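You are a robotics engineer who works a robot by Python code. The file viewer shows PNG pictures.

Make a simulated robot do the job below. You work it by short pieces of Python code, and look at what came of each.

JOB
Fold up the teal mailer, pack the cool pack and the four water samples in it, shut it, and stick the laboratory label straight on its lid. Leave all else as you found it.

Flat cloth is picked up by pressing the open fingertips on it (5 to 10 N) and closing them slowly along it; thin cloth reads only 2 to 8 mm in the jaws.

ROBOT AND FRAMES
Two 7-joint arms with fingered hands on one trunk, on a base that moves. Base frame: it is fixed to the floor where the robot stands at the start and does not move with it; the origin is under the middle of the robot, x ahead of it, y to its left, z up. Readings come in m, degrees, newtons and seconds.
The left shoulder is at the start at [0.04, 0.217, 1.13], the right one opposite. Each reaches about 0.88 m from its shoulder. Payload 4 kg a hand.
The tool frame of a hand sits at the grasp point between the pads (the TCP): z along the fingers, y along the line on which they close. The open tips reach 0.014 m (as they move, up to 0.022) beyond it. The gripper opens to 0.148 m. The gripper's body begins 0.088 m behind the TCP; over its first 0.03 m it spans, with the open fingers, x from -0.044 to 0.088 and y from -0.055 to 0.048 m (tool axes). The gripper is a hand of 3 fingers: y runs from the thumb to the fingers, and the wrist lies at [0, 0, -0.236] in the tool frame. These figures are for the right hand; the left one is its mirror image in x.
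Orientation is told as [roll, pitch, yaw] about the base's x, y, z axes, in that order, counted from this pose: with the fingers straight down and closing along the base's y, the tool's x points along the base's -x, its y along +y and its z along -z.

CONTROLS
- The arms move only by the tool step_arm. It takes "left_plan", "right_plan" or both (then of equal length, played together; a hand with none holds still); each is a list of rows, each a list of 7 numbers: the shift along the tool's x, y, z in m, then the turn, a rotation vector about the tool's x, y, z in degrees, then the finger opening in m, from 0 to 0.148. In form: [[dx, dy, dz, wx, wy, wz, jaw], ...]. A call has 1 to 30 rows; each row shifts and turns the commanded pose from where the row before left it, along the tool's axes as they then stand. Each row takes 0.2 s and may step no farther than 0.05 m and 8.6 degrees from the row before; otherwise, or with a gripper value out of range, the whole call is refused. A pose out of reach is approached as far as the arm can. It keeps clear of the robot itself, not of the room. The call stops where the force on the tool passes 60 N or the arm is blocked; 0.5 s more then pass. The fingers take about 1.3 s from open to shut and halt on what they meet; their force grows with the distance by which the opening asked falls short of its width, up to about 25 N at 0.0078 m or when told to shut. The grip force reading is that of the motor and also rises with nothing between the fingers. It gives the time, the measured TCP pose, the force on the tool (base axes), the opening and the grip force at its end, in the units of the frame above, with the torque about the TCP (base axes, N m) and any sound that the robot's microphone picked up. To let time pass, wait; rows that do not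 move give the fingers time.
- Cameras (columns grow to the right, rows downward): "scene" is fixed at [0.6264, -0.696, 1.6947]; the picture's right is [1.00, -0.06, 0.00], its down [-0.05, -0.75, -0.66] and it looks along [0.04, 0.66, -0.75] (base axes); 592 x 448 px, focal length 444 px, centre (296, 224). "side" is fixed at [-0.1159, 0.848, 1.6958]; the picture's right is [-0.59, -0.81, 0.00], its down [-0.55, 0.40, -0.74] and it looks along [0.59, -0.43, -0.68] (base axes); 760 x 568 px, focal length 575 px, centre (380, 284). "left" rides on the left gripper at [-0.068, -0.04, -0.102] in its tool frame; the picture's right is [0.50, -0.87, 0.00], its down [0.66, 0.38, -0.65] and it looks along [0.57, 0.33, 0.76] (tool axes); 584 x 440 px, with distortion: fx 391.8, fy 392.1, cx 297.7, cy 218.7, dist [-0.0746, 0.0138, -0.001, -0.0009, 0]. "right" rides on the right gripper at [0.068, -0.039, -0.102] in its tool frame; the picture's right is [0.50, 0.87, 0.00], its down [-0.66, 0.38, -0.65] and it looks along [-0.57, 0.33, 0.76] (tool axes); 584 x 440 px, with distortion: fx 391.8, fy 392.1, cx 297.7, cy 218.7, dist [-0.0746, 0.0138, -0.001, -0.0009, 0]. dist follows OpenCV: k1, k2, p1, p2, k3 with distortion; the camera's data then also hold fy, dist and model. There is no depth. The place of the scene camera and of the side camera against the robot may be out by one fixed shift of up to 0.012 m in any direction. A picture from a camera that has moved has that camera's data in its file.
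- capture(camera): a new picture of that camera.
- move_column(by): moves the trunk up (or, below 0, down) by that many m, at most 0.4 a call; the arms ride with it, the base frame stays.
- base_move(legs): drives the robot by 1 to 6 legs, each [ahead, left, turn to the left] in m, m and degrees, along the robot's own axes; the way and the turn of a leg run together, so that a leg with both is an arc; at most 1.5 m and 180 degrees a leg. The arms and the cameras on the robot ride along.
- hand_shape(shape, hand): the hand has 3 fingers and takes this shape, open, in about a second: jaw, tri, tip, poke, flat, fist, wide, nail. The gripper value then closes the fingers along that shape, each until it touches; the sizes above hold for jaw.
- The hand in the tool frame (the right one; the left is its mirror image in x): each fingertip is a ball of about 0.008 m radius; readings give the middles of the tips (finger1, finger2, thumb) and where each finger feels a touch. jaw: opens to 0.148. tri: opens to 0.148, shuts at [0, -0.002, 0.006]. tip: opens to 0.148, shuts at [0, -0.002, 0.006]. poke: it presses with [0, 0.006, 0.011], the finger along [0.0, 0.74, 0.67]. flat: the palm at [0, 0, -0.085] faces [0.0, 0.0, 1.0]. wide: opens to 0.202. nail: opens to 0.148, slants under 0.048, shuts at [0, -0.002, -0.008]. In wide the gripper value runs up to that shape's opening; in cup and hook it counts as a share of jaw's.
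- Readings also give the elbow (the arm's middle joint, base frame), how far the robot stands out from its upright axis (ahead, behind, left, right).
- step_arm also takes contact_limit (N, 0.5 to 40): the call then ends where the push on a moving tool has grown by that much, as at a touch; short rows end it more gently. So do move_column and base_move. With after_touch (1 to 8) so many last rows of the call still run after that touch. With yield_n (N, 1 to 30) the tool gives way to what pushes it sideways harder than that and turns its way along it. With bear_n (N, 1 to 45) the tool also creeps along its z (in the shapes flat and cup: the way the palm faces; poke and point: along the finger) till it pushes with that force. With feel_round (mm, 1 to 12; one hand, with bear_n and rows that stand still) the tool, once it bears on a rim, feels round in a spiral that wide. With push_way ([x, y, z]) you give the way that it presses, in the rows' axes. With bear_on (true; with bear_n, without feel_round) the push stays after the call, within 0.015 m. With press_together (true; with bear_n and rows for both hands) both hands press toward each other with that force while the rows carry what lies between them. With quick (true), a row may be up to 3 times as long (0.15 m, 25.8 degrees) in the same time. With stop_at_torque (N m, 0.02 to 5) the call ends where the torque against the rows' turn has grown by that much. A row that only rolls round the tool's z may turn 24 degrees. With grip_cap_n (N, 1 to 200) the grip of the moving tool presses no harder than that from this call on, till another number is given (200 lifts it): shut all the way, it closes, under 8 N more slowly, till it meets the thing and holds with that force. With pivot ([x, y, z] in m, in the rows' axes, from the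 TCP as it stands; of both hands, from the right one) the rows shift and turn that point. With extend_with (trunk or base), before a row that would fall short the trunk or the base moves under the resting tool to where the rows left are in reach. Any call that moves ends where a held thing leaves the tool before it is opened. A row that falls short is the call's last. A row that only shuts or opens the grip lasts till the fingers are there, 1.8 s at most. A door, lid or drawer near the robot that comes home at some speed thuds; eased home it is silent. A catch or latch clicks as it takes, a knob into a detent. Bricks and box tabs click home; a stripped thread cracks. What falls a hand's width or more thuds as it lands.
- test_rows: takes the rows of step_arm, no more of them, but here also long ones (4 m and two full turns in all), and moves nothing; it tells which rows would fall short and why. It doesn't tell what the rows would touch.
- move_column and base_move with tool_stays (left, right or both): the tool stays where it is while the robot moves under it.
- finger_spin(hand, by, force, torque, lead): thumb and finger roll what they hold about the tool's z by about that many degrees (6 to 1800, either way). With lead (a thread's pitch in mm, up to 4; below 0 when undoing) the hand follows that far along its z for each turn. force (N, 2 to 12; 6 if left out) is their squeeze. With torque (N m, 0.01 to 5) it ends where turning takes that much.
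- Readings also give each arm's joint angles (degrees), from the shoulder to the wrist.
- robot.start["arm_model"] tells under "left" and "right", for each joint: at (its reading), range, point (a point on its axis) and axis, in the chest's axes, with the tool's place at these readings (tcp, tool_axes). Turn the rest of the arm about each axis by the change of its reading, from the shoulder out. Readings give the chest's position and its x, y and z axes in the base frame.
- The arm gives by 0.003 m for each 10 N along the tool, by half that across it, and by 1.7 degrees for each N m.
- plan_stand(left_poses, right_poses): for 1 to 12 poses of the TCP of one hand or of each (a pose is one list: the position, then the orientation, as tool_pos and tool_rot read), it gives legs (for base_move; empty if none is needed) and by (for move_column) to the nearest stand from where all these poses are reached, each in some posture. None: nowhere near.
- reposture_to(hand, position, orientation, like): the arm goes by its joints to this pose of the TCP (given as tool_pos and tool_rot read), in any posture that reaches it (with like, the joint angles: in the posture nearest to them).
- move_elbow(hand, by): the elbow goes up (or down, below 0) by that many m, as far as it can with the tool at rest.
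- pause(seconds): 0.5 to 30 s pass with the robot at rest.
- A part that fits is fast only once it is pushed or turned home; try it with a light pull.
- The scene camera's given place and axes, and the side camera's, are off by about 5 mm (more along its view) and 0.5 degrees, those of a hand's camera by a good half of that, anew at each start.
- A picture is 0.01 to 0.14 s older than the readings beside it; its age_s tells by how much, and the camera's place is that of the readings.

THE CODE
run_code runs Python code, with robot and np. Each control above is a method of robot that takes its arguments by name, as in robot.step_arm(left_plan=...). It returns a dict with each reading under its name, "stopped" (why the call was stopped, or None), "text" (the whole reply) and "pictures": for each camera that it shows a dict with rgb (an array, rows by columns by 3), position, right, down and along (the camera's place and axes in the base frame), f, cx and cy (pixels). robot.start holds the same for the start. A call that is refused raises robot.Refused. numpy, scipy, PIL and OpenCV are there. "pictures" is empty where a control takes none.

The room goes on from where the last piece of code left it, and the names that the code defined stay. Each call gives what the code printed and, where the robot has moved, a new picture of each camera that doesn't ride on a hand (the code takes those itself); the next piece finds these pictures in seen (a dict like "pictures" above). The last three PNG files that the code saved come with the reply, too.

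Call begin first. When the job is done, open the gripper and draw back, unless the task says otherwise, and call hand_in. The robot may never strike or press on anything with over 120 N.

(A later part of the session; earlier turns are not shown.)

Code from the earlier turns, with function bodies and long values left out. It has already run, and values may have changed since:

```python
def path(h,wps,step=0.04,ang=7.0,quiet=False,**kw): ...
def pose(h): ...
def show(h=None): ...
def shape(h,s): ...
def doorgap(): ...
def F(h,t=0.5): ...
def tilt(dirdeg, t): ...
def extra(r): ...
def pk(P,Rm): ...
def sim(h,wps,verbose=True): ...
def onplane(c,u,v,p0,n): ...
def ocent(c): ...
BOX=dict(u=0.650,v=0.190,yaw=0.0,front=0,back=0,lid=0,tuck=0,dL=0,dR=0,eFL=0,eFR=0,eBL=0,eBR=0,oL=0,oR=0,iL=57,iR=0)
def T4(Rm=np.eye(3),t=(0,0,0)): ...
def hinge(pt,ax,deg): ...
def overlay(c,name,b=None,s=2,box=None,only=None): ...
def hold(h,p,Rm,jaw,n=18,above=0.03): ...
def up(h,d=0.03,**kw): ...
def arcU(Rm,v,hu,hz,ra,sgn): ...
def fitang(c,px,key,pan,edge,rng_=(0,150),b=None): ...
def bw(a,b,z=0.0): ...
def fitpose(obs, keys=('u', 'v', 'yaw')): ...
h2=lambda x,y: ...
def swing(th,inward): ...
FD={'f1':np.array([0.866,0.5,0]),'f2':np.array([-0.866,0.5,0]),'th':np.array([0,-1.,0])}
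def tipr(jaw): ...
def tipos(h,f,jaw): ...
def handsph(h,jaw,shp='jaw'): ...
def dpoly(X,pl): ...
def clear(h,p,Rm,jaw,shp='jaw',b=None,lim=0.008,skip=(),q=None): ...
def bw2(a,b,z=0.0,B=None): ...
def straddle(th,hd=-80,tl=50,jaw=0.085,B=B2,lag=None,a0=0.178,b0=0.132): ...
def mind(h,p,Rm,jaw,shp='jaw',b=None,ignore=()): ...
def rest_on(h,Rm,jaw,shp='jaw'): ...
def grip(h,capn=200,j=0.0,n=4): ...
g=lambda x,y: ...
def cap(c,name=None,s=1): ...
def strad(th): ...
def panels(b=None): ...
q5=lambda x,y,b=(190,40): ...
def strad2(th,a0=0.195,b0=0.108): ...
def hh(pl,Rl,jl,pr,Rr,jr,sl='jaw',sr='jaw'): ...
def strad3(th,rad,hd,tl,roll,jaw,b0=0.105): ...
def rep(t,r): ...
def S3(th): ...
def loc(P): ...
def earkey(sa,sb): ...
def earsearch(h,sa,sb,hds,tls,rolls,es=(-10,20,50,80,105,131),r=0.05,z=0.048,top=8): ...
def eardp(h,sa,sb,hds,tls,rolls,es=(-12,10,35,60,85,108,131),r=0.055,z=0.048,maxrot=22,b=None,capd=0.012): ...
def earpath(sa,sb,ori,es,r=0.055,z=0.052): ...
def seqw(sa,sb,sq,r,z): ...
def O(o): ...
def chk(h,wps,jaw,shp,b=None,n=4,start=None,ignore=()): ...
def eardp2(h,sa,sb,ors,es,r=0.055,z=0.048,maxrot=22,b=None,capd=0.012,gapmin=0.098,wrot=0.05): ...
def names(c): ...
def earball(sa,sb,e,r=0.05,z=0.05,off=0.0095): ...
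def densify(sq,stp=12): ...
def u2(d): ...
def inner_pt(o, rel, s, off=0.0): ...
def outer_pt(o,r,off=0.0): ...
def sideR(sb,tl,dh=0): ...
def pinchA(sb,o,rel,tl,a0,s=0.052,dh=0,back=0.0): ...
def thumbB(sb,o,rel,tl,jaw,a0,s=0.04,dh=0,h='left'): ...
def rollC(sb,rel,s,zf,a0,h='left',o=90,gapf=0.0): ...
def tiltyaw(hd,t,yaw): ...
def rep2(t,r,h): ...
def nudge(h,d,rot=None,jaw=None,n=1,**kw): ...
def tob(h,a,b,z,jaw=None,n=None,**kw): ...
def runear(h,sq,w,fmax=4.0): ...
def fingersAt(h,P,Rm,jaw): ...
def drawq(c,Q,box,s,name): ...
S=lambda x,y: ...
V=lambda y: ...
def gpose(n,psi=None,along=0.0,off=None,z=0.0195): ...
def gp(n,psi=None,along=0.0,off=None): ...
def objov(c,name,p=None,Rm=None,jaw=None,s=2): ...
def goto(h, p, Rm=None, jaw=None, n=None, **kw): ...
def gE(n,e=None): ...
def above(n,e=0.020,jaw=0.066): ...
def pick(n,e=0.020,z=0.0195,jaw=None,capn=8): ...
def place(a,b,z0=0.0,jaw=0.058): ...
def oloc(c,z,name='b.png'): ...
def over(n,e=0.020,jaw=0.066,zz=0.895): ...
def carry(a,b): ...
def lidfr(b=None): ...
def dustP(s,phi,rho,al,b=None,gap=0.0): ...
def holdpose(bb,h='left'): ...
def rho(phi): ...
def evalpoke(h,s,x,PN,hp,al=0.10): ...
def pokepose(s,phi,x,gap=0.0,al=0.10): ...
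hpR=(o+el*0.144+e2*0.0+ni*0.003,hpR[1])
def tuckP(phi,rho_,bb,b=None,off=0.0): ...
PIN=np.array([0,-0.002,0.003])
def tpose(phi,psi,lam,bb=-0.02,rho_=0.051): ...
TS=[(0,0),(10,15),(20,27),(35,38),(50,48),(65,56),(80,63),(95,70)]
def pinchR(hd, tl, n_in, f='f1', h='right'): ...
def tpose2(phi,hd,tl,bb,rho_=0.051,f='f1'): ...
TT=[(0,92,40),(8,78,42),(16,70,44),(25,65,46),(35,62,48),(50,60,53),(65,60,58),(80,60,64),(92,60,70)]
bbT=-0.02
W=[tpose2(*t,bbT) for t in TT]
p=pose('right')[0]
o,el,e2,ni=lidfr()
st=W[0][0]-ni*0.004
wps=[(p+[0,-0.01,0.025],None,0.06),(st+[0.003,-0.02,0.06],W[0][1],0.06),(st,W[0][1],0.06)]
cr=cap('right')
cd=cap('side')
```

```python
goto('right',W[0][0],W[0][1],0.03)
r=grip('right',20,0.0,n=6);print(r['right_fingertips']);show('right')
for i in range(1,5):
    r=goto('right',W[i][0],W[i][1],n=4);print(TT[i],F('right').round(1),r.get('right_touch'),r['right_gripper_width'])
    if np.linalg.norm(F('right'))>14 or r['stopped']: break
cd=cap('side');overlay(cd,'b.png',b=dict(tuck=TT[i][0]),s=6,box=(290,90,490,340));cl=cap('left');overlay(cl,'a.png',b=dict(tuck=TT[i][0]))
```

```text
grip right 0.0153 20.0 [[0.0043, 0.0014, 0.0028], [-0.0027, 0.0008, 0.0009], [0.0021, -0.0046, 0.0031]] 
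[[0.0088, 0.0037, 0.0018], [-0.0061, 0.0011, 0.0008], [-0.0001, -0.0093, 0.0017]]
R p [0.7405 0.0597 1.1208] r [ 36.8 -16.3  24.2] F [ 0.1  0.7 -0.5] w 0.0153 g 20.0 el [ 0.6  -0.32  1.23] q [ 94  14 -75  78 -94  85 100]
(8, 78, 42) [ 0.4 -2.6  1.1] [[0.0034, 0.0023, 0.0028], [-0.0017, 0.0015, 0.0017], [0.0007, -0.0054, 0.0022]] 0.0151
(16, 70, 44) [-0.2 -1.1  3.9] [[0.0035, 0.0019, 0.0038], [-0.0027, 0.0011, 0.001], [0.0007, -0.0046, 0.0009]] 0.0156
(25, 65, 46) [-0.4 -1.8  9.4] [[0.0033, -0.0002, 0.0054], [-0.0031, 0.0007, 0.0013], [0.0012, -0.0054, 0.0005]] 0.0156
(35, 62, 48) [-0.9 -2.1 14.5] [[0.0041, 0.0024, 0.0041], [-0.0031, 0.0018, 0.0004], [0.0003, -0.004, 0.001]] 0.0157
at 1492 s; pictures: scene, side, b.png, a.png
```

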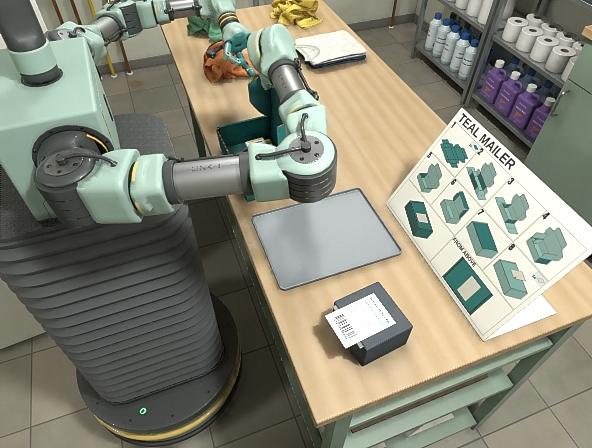

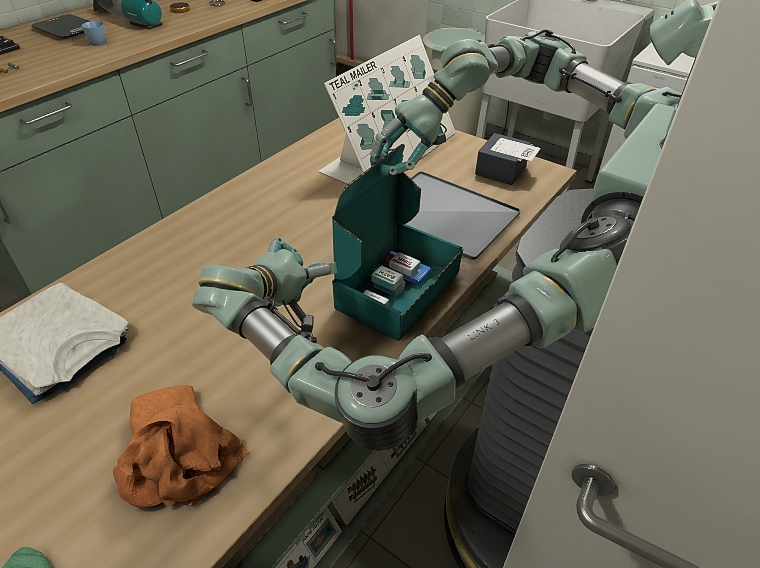

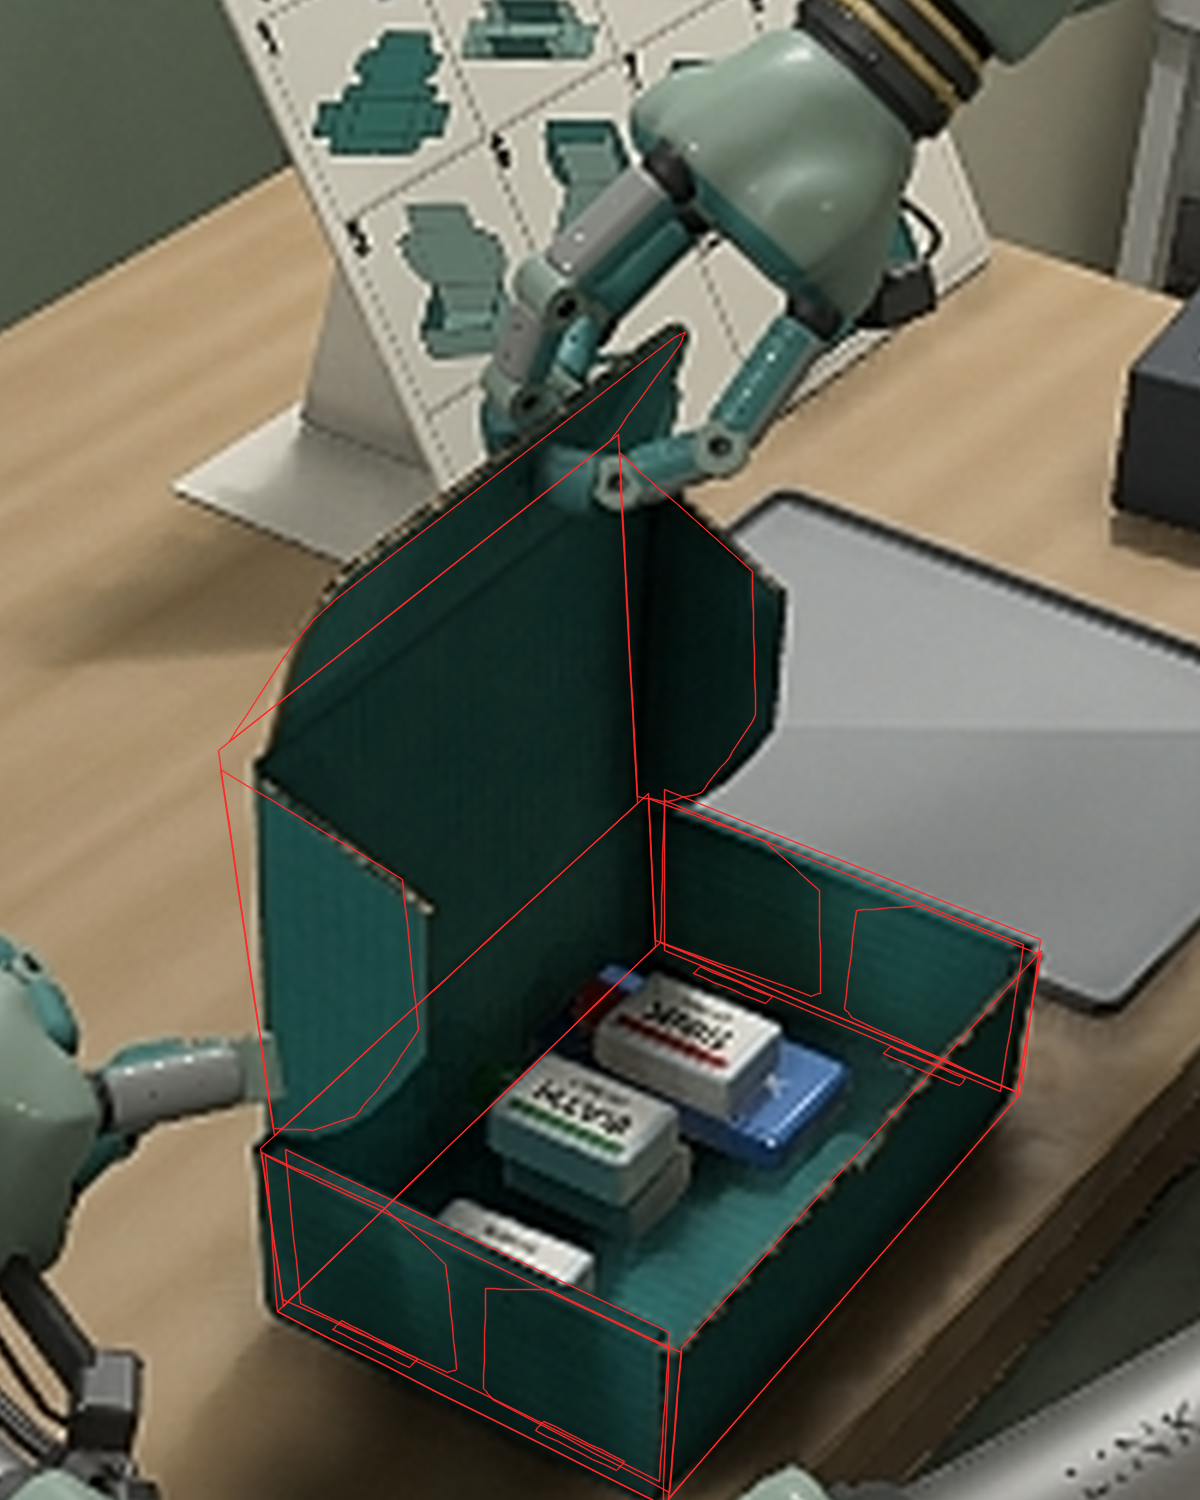

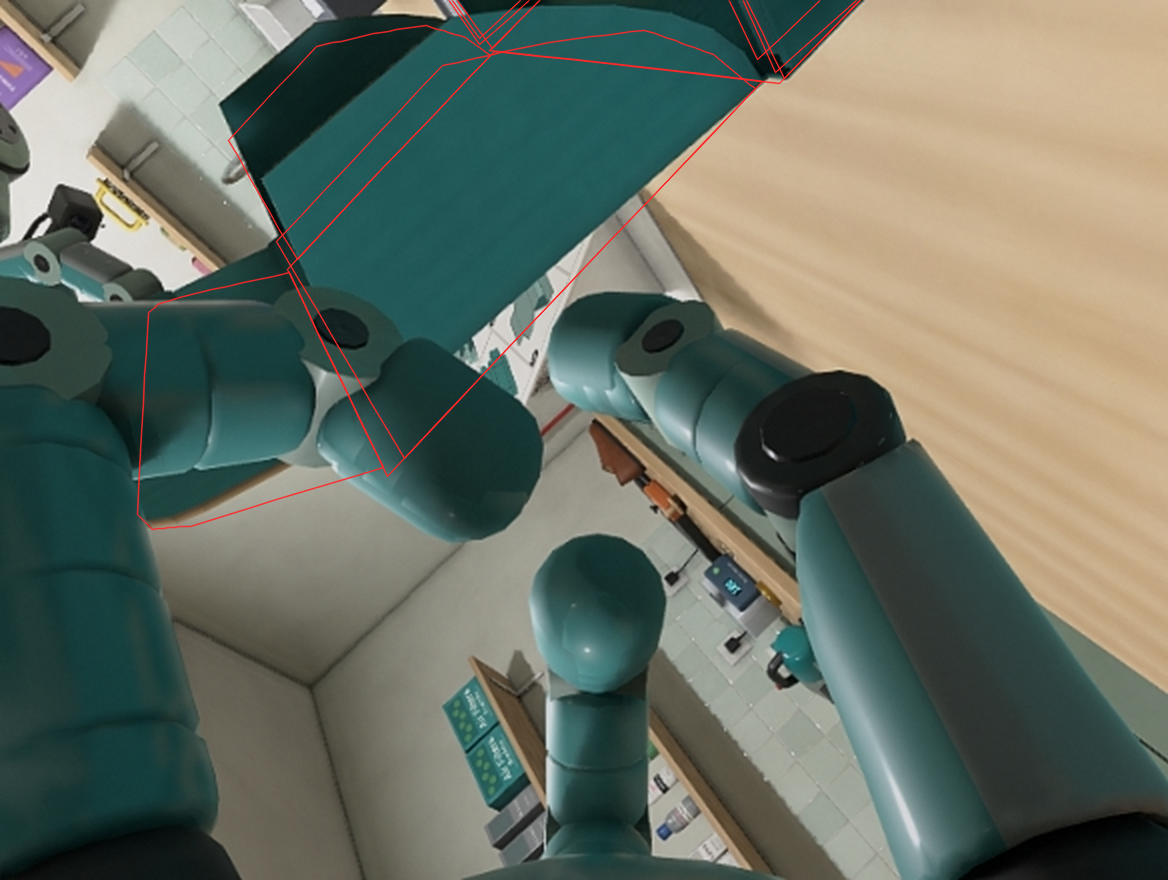

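```python
for t in[(42,61,50),(50,60,53),(58,60,56),(65,60,58)]:
    w=tpose2(*t,bbT);r=goto('right',w[0],w[1],n=3);print(t,F('right').round(1),r.get('right_touch'),r['right_gripper_width'])
    if np.linalg.norm(F('right'))>24 or r['stopped']: break
cd=cap('side');overlay(cd,'b.png',b=dict(tuck=t[0]),s=5,box=(290,90,490,340))
```

```text
(42, 61, 50) [-1.  -3.4 16.2] [[0.0031, 0.003, 0.0021], None, [0.0013, -0.0038, 0.0024]] 0.0158
(50, 60, 53) [-1.9 -2.7 12.9] [[0.0022, 0.0031, 0.0013], None, [0.0016, -0.005, 0.0041]] 0.0156
(58, 60, 56) [-0.9 -5.1 12.9] [[0.0027, 0.0039, 0.0021], None, [0.002, -0.0058, 0.0048]] 0.0158
(65, 60, 58) [-0.8 -4.  12.9] [[0.0045, 0.0038, 0.0016], None, [0.0025, -0.0053, 0.0059]] 0.0161
at 1501 s; pictures: scene, side, b.png
```

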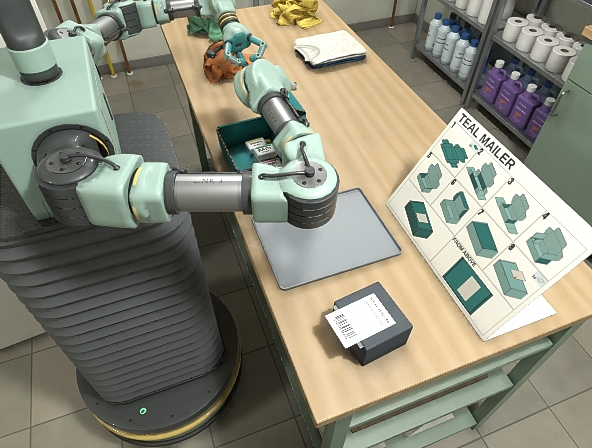

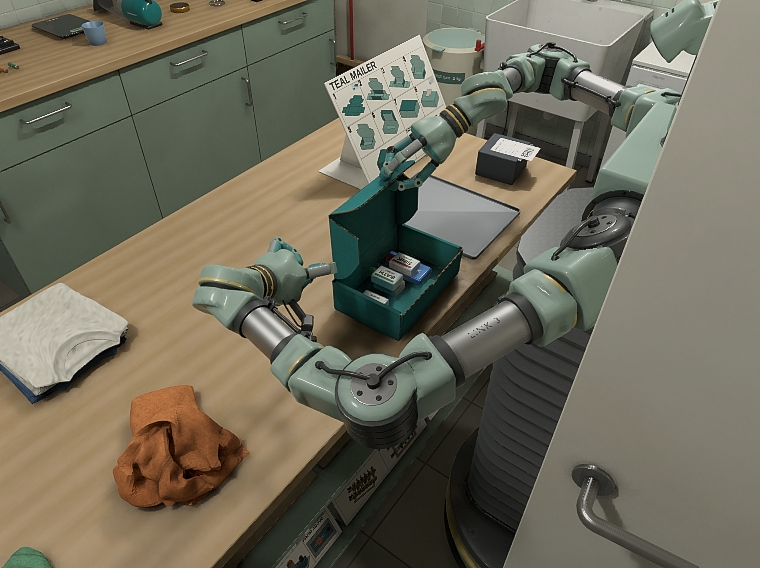

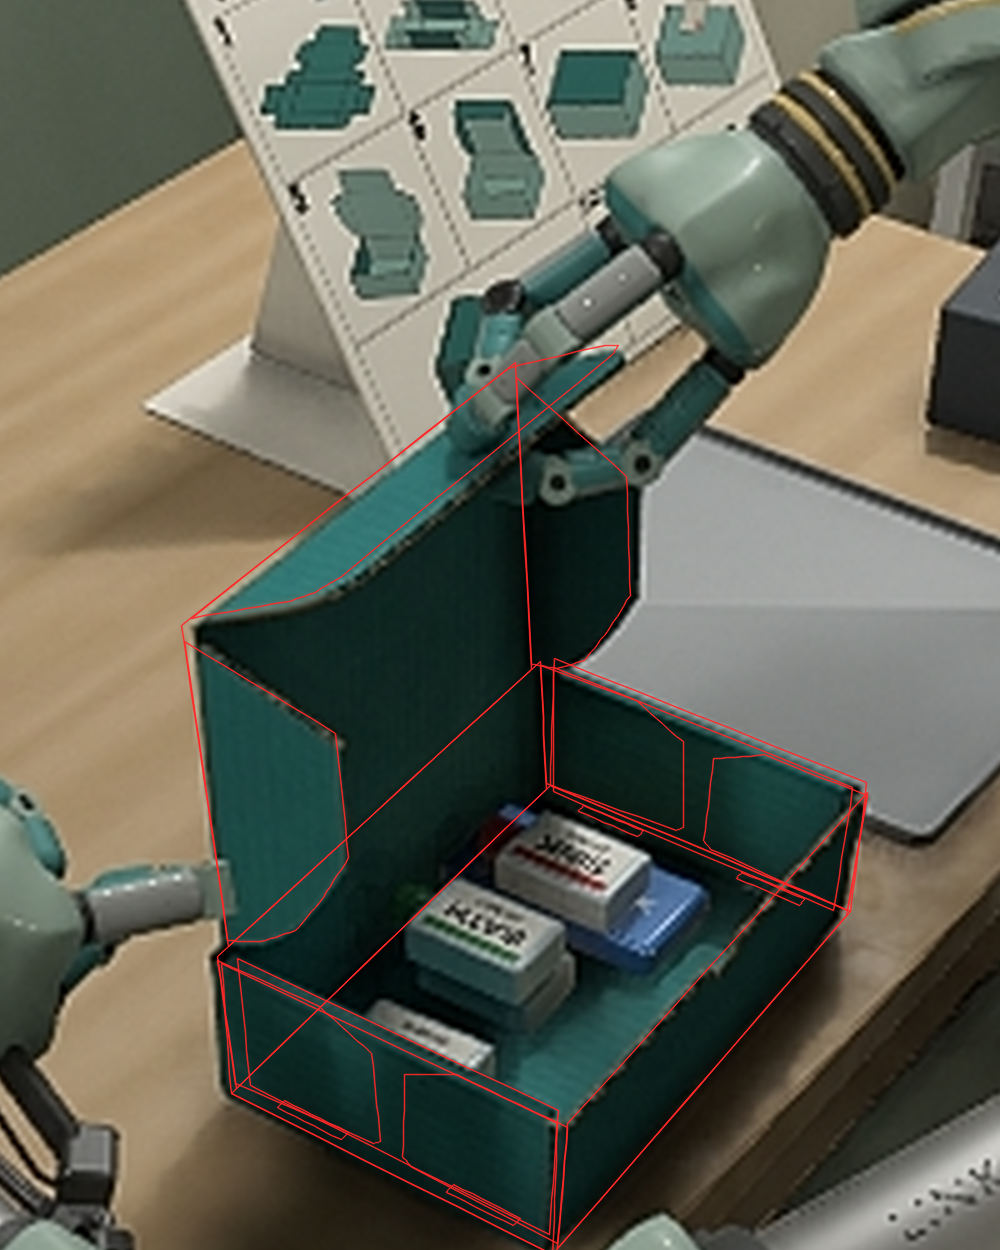

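```python
bbT=-0.023
for t in[(72,60,61),(80,60,64),(86,61,67),(92,62,70)]:
    w=tpose2(*t,bbT);r=goto('right',w[0],w[1],n=3);print(t,F('right').round(1),r.get('right_touch'),r['right_gripper_width'],r['right_moment'])
    if np.linalg.norm(F('right'))>24 or r['stopped']: break
show('right')
cd=cap('side');overlay(cd,'b.png',b=dict(tuck=t[0]),s=5,box=(290,90,490,340))
```

```text
(72, 60, 61) [-0.9 -1.1 12.9] [[0.0036, 0.0052, 0.0017], None, [0.0019, -0.0051, 0.0078]] 0.0156 [0.14, -0.25, -0.11]
(80, 60, 64) [-0.8  3.1 12.1] [[0.005, 0.0054, 0.002], None, [0.0018, -0.0077, 0.0075]] 0.0156 [0.21, -0.27, -0.06]
(86, 61, 67) [-0.6  4.8  9.7] [[0.004, 0.0043, 0.0021], None, [0.0025, -0.0074, 0.0077]] 0.0154 [0.19, -0.2, -0.1]
(92, 62, 70) [-0.4  4.6  8.3] [[0.0042, 0.0059, 0.0016], None, None] 0.0154 [0.23, -0.21, -0.1]
R p [0.6839 0.0544 1.0725] r [-52.4 -56.  120.7] F [-0.6  3.6  8.9] w 0.0154 g 19.3 el [ 0.57 -0.42  1.14] q [  79   32  -85  125 -159   44  104]
at 1510 s; pictures: scene, side, b.png
```

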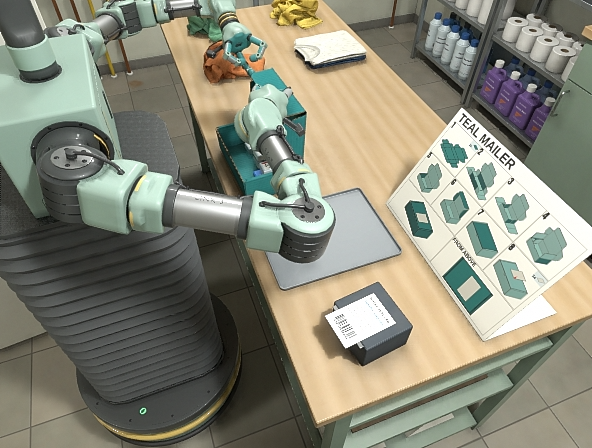

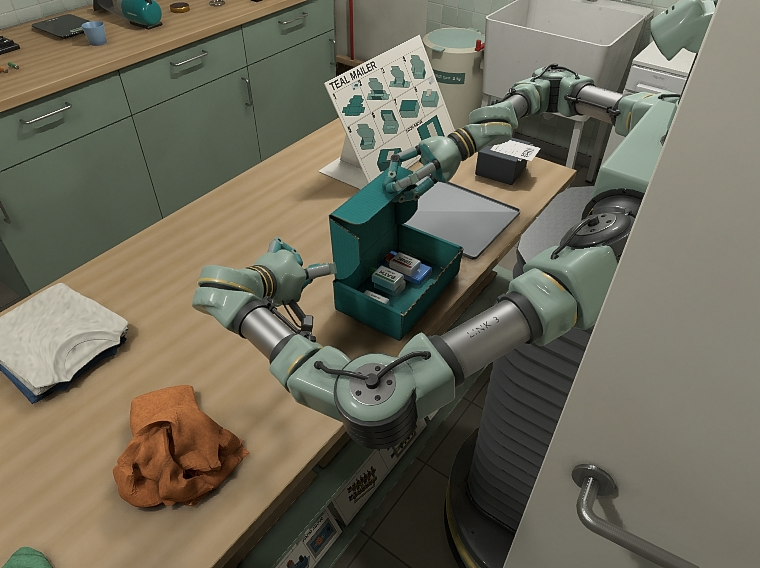

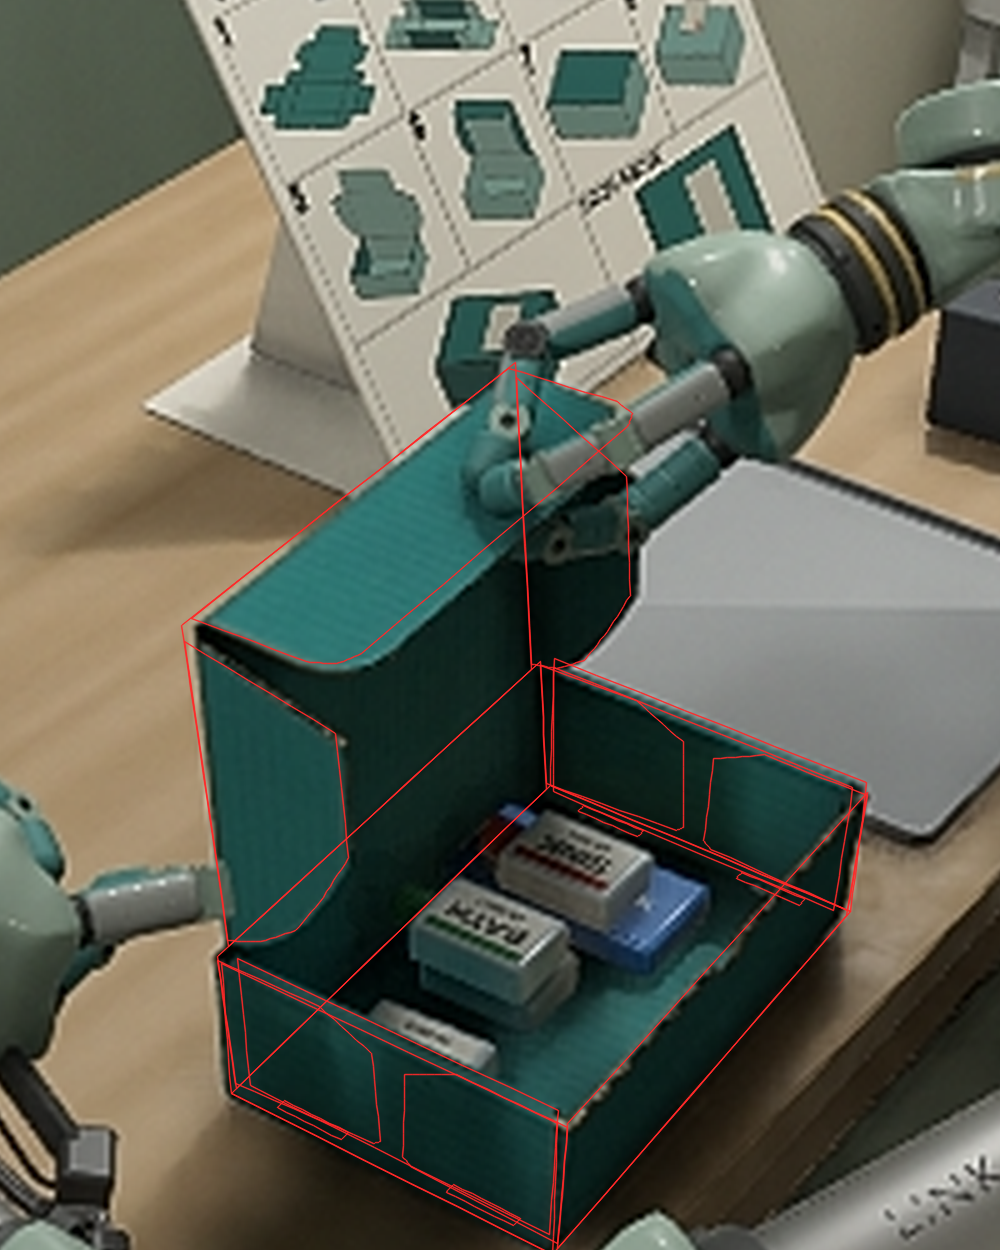

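```python
r=nudge('right',(0,0,0.003),jaw=0.03,n=4);print(F('right').round(1),r.get('right_touch'))
w=tpose2(72,62,64,bbT);r=goto('right',w[0],w[1],0.06,n=5);print(F('right').round(1),r.get('right_touch'))
w=tpose2(62,62,58,bbT,rho_=0.062);r=goto('right',w[0],w[1],0.06,n=4);print(F('right').round(1),r.get('right_touch'))
w=tpose2(60,66,55,bbT-0.02,rho_=0.12);r=goto('right',w[0],w[1],0.06,n=6);print(F('right').round(1),r.get('right_touch'))
cd=cap('side');overlay(cd,'b.png',b=dict(tuck=58),s=5,box=(290,90,490,340));cr=cap('right');overlay(cr,'a.png',b=dict(tuck=58));cl=cap('left');overlay(cl,'c.png',b=dict(tuck=58))
```

```text
[ 0.  -1.2  3. ] [None, [-0.0129, 0.011, 0.014], [0.0065, -0.0202, 0.0077]]
[-0.5  0.5  0.2] None
[0.2 0.  0.2] None
[-0.2 -0.4 -0.8] None
at 1520 s; pictures: scene, side, b.png, a.png, c.png
```

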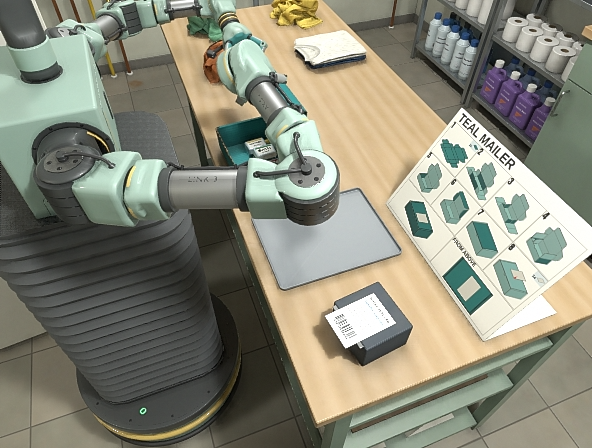

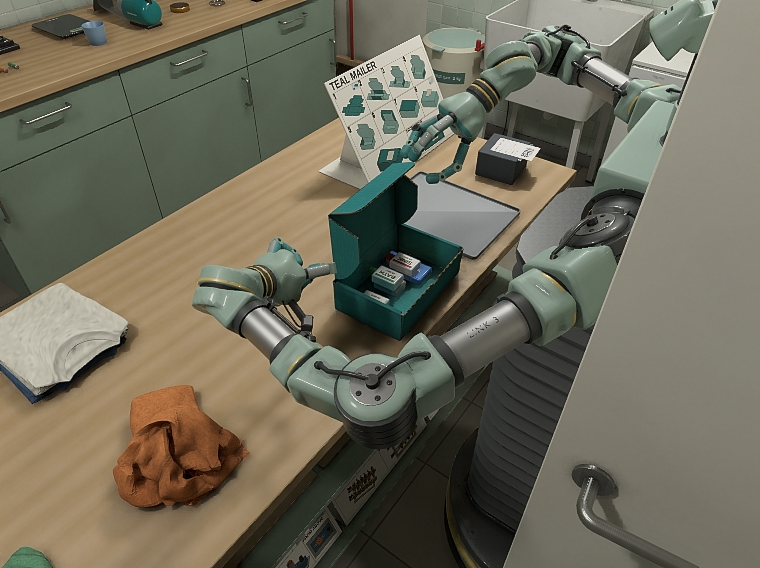

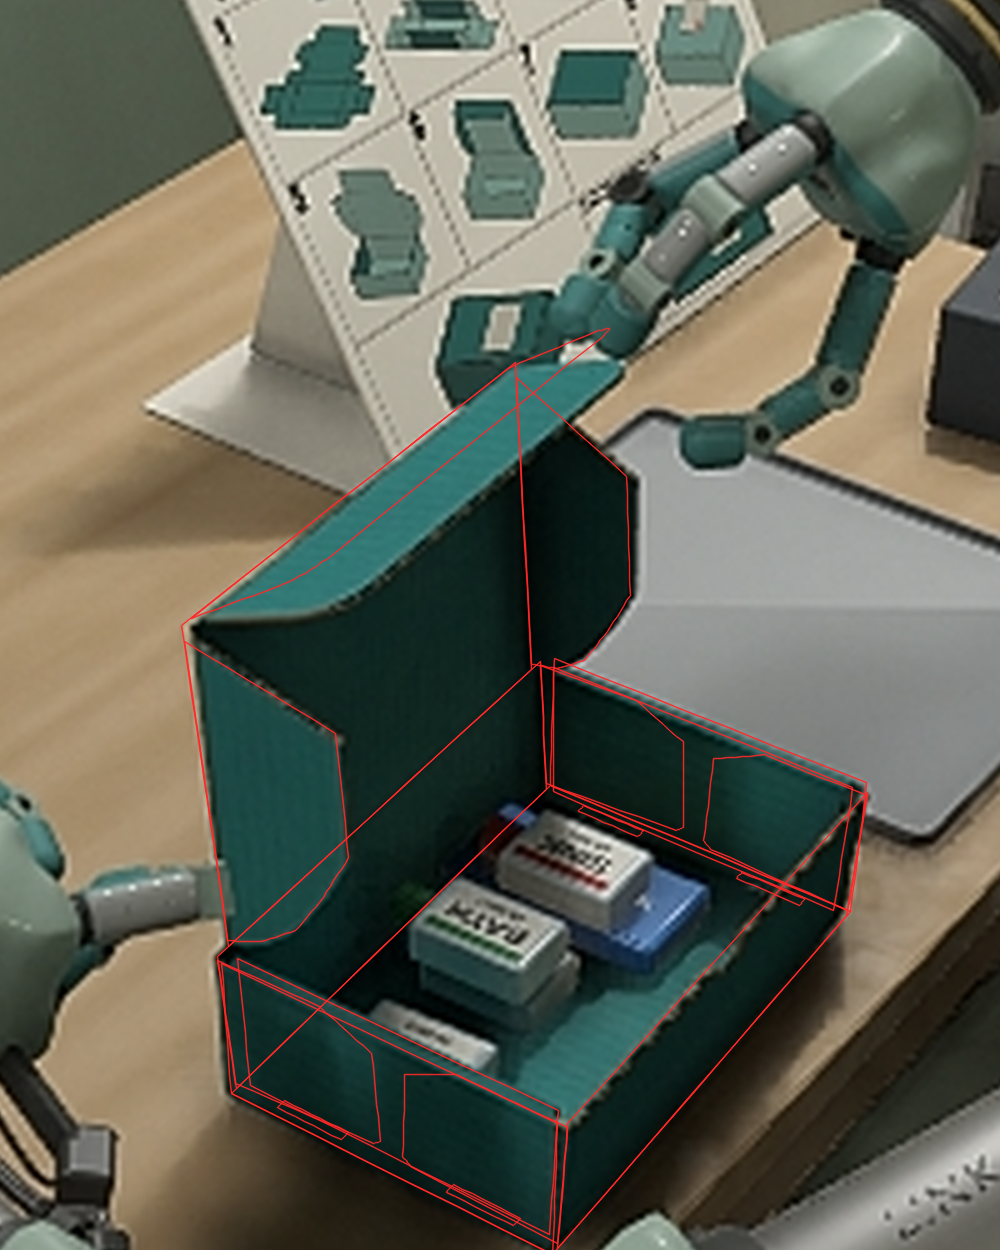

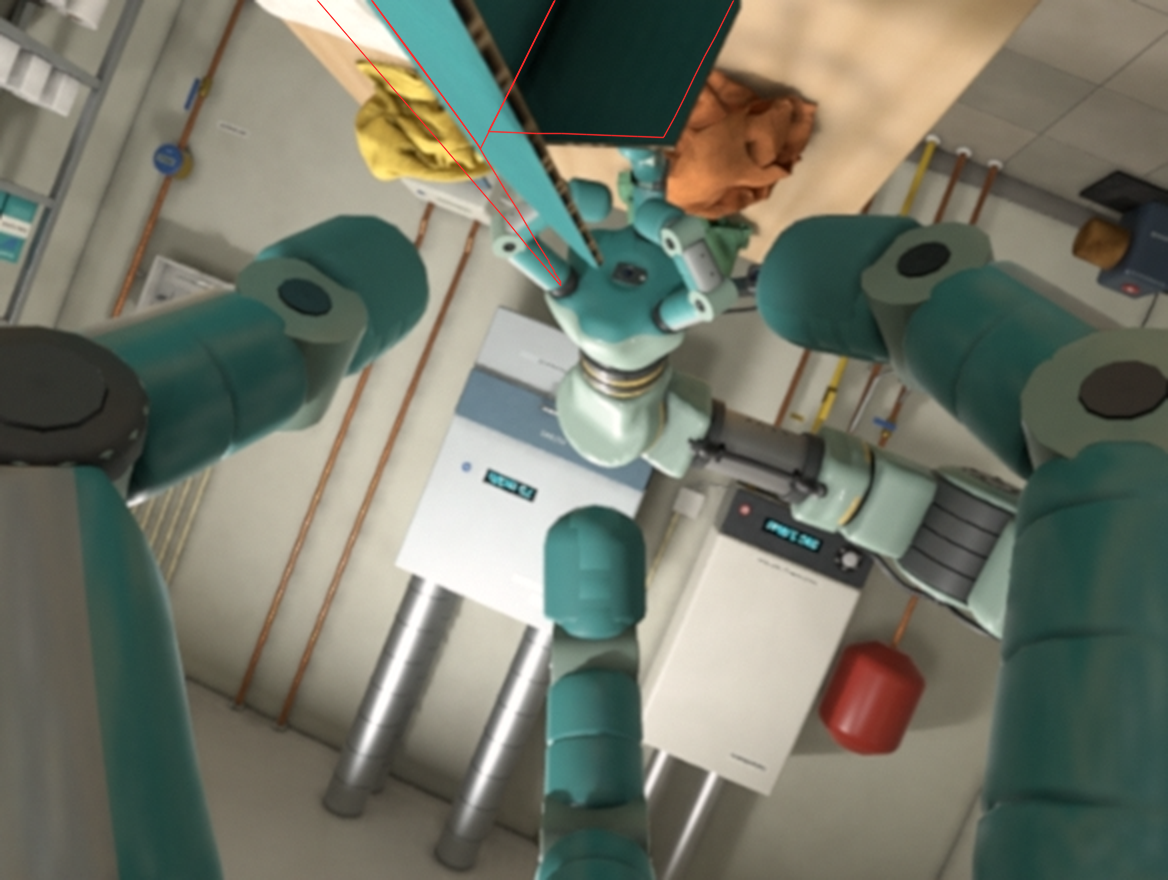

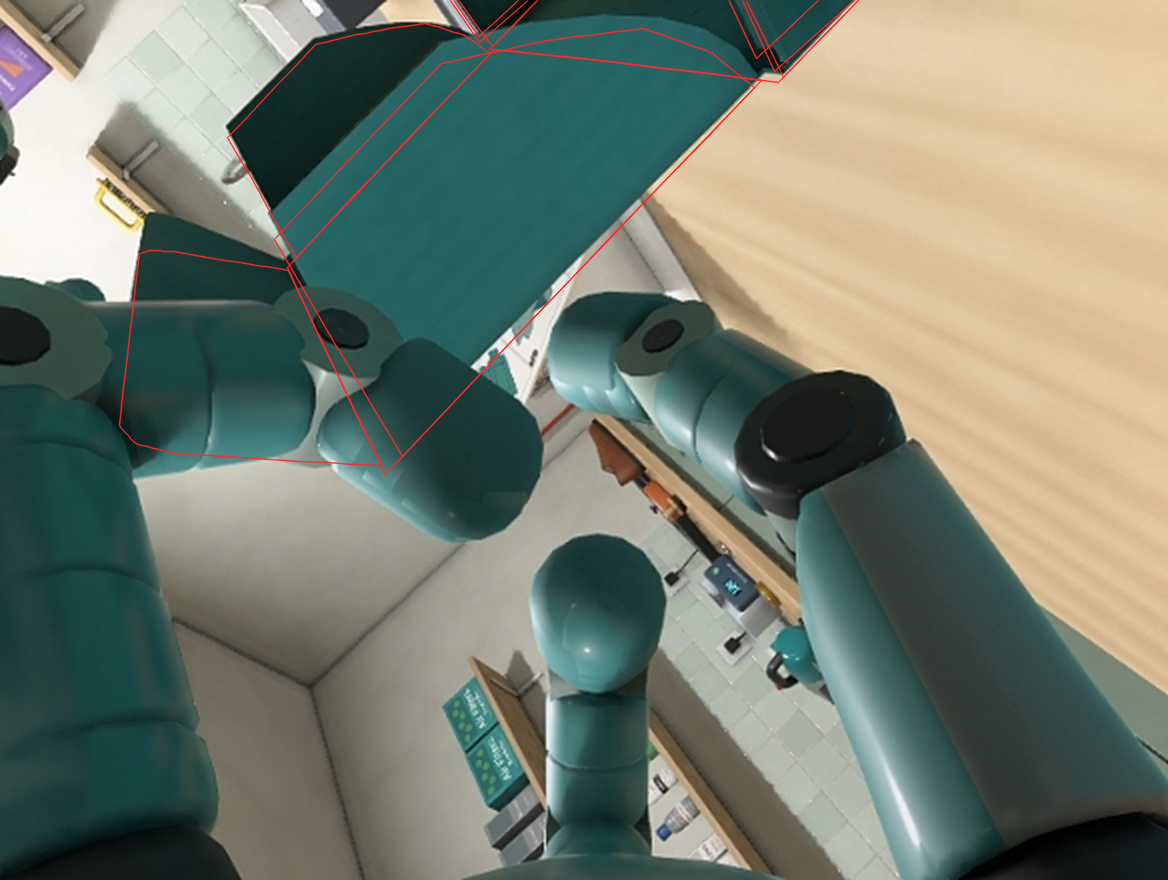

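```python
BOX.update(tuck=72,lid=0.7)
CL=[(0,73),(12,76),(25,79),(40,83),(50,90),(57,98),(61,102),(65,102),(68,102),(70.3,102)]
def cb(L,phi): 
    back=86+min(1,L/25)*3.5
    return dict(back=back,lid=L+90-back,tuck=phi)
bP=0.035
def clpose(L,phi,x,gap=0.0,rho_=None):
    t=min(1,max(0,(L+phi-73)/94));Rm=O((x[0]+(x[1]-x[0])*t,x[2]+(x[3]-x[2])*t,x[4]))
    P,no=tuckP(phi,rho_ or 0.054-0.011*t,bP,cb(L,phi),off=0.0095+gap);return pk(P,Rm),Rm
PNC=[{k:v for k,v in panels(cb(*c)).items() if k in('lid','tuck','dR','oR','front')} for c in CL]
nm,X0,rad=handsph('right',0,'poke');keep=np.array([n!='th.tip' for n in nm]);pen=np.array([0.006 if n=='th.d' else 0 for n in nm])
def evalcl(x,idx=(0,3,6,9)):
    best=(9,None)
    for i in idx:
        p,Rm=clpose(*CL[i],x);X=p+X0@Rm.T
        for n,pl in PNC[i].items():
            d=np.where(keep,dpoly(X,pl)-rad-0.0015+pen,9);j=d.argmin()
            if d[j]<best[0]: best=(round(d[j],4),(CL[i],n,nm[j]))
    return best
res=[]
for hd in(45,60,75,90):
  for t0_,t1_ in((10,20),(15,35),(30,45),(30,60)):
    for ro in(0,45,90,135,180,-135,-90,-45):
        x=[hd,hd,t0_,t1_,ro];res.append((evalcl(x),x))
res.sort(key=lambda r:-r[0][0])
for r_ in res[:25]: print(r_)
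print(loc(clpose(70.3,102,res[0][1])[0]),loc(panels(cb(65,102))['tuck'][3]))
```

```text
((np.float64(-0.0002), ((70.3, 102), 'tuck', 'f1.d')), [45, 45, 30, 45, 0])
((np.float64(-0.0005), ((70.3, 102), 'front', 'th.m')), [45, 45, 30, 60, 135])
((np.float64(-0.001), ((70.3, 102), 'tuck', 'th.m')), [45, 45, 30, 60, 45])
((np.float64(-0.0011), ((70.3, 102), 'front', 'f1.d')), [45, 45, 30, 60, 0])
((np.float64(-0.0012), ((70.3, 102), 'tuck', 'th.m')), [45, 45, 15, 35, 0])
((np.float64(-0.0017), ((70.3, 102), 'tuck', 'th.m')), [45, 45, 30, 60, 90])
((np.float64(-0.0018), ((70.3, 102), 'lid', 'f1.d')), [45, 45, 30, 60, -90])
((np.float64(-0.002), ((61, 102), 'tuck', 'th.m')), [60, 60, 30, 60, 135])
((np.float64(-0.0025), ((70.3, 102), 'lid', 'f2.d')), [45, 45, 30, 45, 135])
((np.float64(-0.0028), ((70.3, 102), 'tuck', 'f2.d')), [60, 60, 30, 45, 135])
((np.float64(-0.0036), ((70.3, 102), 'tuck', 'th.m')), [45, 45, 30, 45, 90])
((np.float64(-0.0049), ((70.3, 102), 'tuck', 'f2.d')), [45, 45, 30, 60, -135])
((np.float64(-0.0051), ((70.3, 102), 'tuck', 'th.m')), [45, 45, 30, 45, 45])
((np.float64(-0.0053), ((70.3, 102), 'tuck', 'th.m')), [45, 45, 15, 35, 90])
((np.float64(-0.0055), ((70.3, 102), 'tuck', 'f1.d')), [45, 45, 30, 45, -90])
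((np.float64(-0.0058), ((70.3, 102), 'tuck', 'f2.d')), [45, 45, 15, 35, 135])
((np.float64(-0.0058), ((70.3, 102), 'tuck', 'f2.d')), [60, 60, 15, 35, 135])
((np.float64(-0.0059), ((70.3, 102), 'tuck', 'f2.m')), [45, 45, 30, 45, -135])
((np.float64(-0.0067), ((70.3, 102), 'tuck', 'th.m')), [45, 45, 10, 20, 0])
((np.float64(-0.0073), ((70.3, 102), 'tuck', 'f1.d')), [60, 60, 30, 45, -90])
((np.float64(-0.0077), ((70.3, 102), 'front', 'f2.d')), [60, 60, 30, 60, -90])
((np.float64(-0.0078), ((70.3, 102), 'lid', 'f1.d')), [45, 45, 15, 35, -90])
((np.float64(-0.008), ((70.3, 102), 'lid', 'f1.d')), [60, 60, 15, 35, -90])
((np.float64(-0.0082), ((70.3, 102), 'tuck', 'th.m')), [45, 45, 15, 35, 45])
((np.float64(-0.0085), ((70.3, 102), 'tuck', 'th.m')), [60, 60, 30, 45, 45])
[-0.0816  0.0325  0.0872] [-0.0745 -0.092   0.0718]
at 1520 s; pictures: none, as the robot has not moved
```

```python
bP=0.015;JC=0.12
def clpose(L,phi,gap=0.0,rho_=None,t0=5,t1=17,side=6):
    t=min(1,max(0,(L+phi-73)/94));Rm=tilt(BOX['yaw'],t0+(t1-t0)*t)@tilt(90+BOX['yaw'],side)@V(30+BOX['yaw'])
    P,no=tuckP(phi,rho_ or 0.055-0.0115*t,bP,cb(L,phi),off=0.0095+gap);return P-Rm@tipos('right','f1',JC),Rm
WC=[clpose(*c) for c in CL]
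for c,w in zip(CL,WC): print(c,loc(w[0]),clear('right',*w,JC,b=cb(*c),lim=0.012))
sim('right',[(WC[0][0]+[-0.02,-0.02,0.04],WC[0][1])]+[WC[i] for i in(0,3,6,9)])
JB=0.125
def bspose(gap,bb=0.04,z=0.04,tl=35):
    Rm=tilt(-90+BOX['yaw'],tl)@V(30+BOX['yaw']);return bw(0.0795+0.0015+0.008+gap,bb,z)-Rm@tipos('left','f2',JB),Rm
for tl in(25,32):
    bs=bspose(0.002,tl=tl);print(loc(bs[0]),clear('left',*bs,JB,lim=0.02),[hh(*bs,JB,*w,JC) for w in WC[::3]])
    sim('left',[((0.72,0.36,1.05),tilt(-90,40)@V(90)),((0.80,0.30,0.97),bs[1]),(bs[0]+[0.02,0,0.02],bs[1]),bs])
```

```text
(0, 73) [0.1019 0.0144 0.2619] tuck/f1.tip:-1 tuck/f1.d:2
(12, 76) [0.0646 0.0144 0.2471] tuck/f1.tip:-1 tuck/f1.d:2
(25, 79) [0.0297 0.0144 0.224 ] tuck/f1.tip:-1 tuck/f1.d:3
(40, 83) [0.0011 0.0144 0.1898] tuck/f1.tip:-1 tuck/f1.d:3
(50, 90) [-0.0097  0.0144  0.1623] tuck/f1.tip:-1 tuck/f1.d:2
(57, 98) [-0.0119  0.0144  0.1425] tuck/f1.tip:-1 tuck/f1.d:1
(61, 102) [-0.0121  0.0144  0.1319] tuck/f1.tip:-1 tuck/f1.d:1
(65, 102) [-0.0143  0.0144  0.122 ] tuck/f1.tip:-1 tuck/f1.d:1 lid/th.tip:10
(68, 102) [-0.0154  0.0144  0.1137] tuck/f1.tip:-1 tuck/f1.d:0 lid/th.tip:5 front/f1.tip:7 lid/th.d:8 front/f1.d:10
(70.3, 102) [-0.0159  0.0144  0.1073] tuck/f1.tip:-1 tuck/f1.d:0 front/f1.tip:1 lid/th.tip:2 front/f1.d:3 lid/th.d:5 tuck/f1.m:12 lid/f2.tip:12
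   q [ 113   -5  -92   62 -105  109   92] el [ 0.57 -0.19  1.33] err 0.000
   q [ 108  -10  -93   55 -107  106   90] el [ 0.58 -0.17  1.31] err 0.000
   q [ 102   -3  -91   94 -121   99  125] el [ 0.6  -0.21  1.27] err 0.000
   q [  97   -3  -96  102 -131   96  136] el [ 0.6  -0.21  1.24] err 0.000
   q [  94   -4  -98  103 -134   95  138] el [ 0.6  -0.21  1.22] err 0.000
  worst 0.000 doorgap 9.000 | every row is in reach
[0.1615 0.0425 0.0454] back/f2.d:-6 back/f2.m:-6 lid/f2.m:-5 back/f2.tip:-1 lid/f2.p:2 lid/f2.d:3 table/f1.tip:9 table/f1.d:12 back/f2.p:18 lid/palm:18 [(0.011, 'wrist', 'f2.d'), (0.081, 'palm', 'f2.tip'), (0.072, 'f2.m', 'f2.tip'), (0.064, 'f2.m', 'f2.tip')]
   q [  85   61  -73   61 -100  122  -36] el [0.45 0.48 1.19] err 0.000
   q [  84   45  -79   55 -107  107  -83] el [0.52 0.41 1.17] err 0.000
   q [  76   31  -75   63 -111   94  -59] el [0.56 0.34 1.12] err 0.000
   q [  73   34  -74   70 -112   91  -54] el [0.55 0.35 1.11] err 0.000
  worst 0.000 doorgap 0.129 | every row is in reach
[0.1615 0.0432 0.0451] back/f2.d:-6 back/f2.m:-6 lid/f2.m:-5 back/f2.tip:-1 lid/f2.p:2 table/f1.tip:3 lid/f2.d:4 table/f1.d:5 back/f2.p:15 lid/palm:19 [(0.038, 'wrist', 'f2.d'), (0.086, 'palm', 'f2.tip'), (0.074, 'f2.m', 'f2.tip'), (0.065, 'f2.m', 'f2.tip')]
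   q [  85   61  -73   61 -100  122  -36] el [0.45 0.48 1.19] err 0.000
   q [  82   45  -76   50 -103  108  -89] el [0.52 0.41 1.16] err 0.000
   q [  73   33  -71   61 -106   92  -63] el [0.55 0.35 1.11] err 0.000
   q [  70   36  -70   68 -106   89  -59] el [0.54 0.36 1.09] err 0.000
  worst 0.000 doorgap 0.129 | every row is in reach
at 1520 s; pictures: scene, side
```

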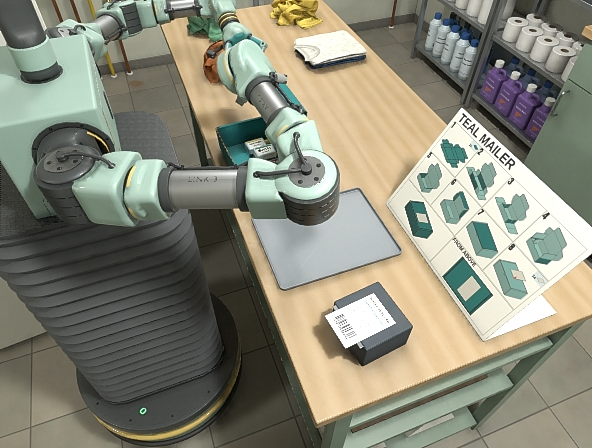

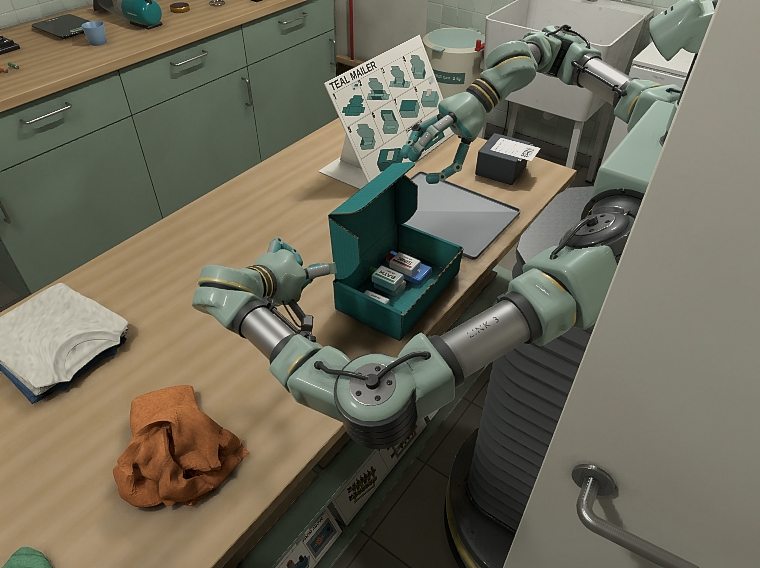

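```python
JB=0.135
def bspose(gap,bb=0.035,z=0.048,tl=29,hd=-110):
    Rm=tilt(hd+BOX['yaw'],tl)@V(30+BOX['yaw']);return bw(0.0795+z*0.07+0.0015+0.008+gap,bb,z)-Rm@tipos('left','f2',JB),Rm
bs=bspose(0.0);print(loc(bs[0]),clear('left',*bs,JB,lim=0.02),[hh(*bs,JB,*w,JC) for w in WC[::3]])
path('left',[((0.72,0.37,1.05),tilt(-90,40)@V(120),None)],quiet=True);shape('left','jaw')
wl=[((0.78,0.33,1.02),tilt(-95,35)@V(70),JB),((0.83,0.25,0.96),bs[1],JB),(bs[0]+[0.02,0,0.015],bs[1],JB)]
chk('left',wl,0.148,'jaw');sim('left',wl+[bs])
path('left',wl);print(doorgap())
cl=cap('left');overlay(cl,'a.png')
```

```text
[0.1677 0.0347 0.0407] table/f1.tip:-6 table/f1.d:-3 back/f2.d:-1 back/f2.tip:-0 lid/f2.d:0 lid/f2.m:2 back/f2.m:2 lid/f2.tip:16 lid/f2.p:18 table/f1.m:18 [(0.038, 'wrist', 'f2.d'), (0.104, 'palm', 'f2.tip'), (0.082, 'f2.m', 'f2.tip'), (0.077, 'f2.m', 'f2.tip')]
   lid/f2.tip:85 | dL/f2.tip:54 | back/f2.d:18
   q [  88   46  -79   43 -106  124  -62] el [0.52 0.42 1.19] err 0.000
   q [  88   21  -88   11 -111  126 -111] el [0.59 0.28 1.18] err 0.002
   q [  78   21  -76   39 -109  107  -77] el [0.59 0.28 1.13] err 0.000
   q [  75   26  -75   50 -110  104  -70] el [0.57 0.31 1.11] err 0.000
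  worst 0.002 doorgap 0.160 | every row is in reach
L p [0.8259 0.1177 0.8986] r [-19.4  21.7  28. ] F [-0.8  0.2 -0.4] w 0.135 g 0.1 el [0.59 0.29 1.13] q [  79   23  -80   44 -106  104  -73]
0.205
at 1529 s; pictures: scene, side, a.png
```

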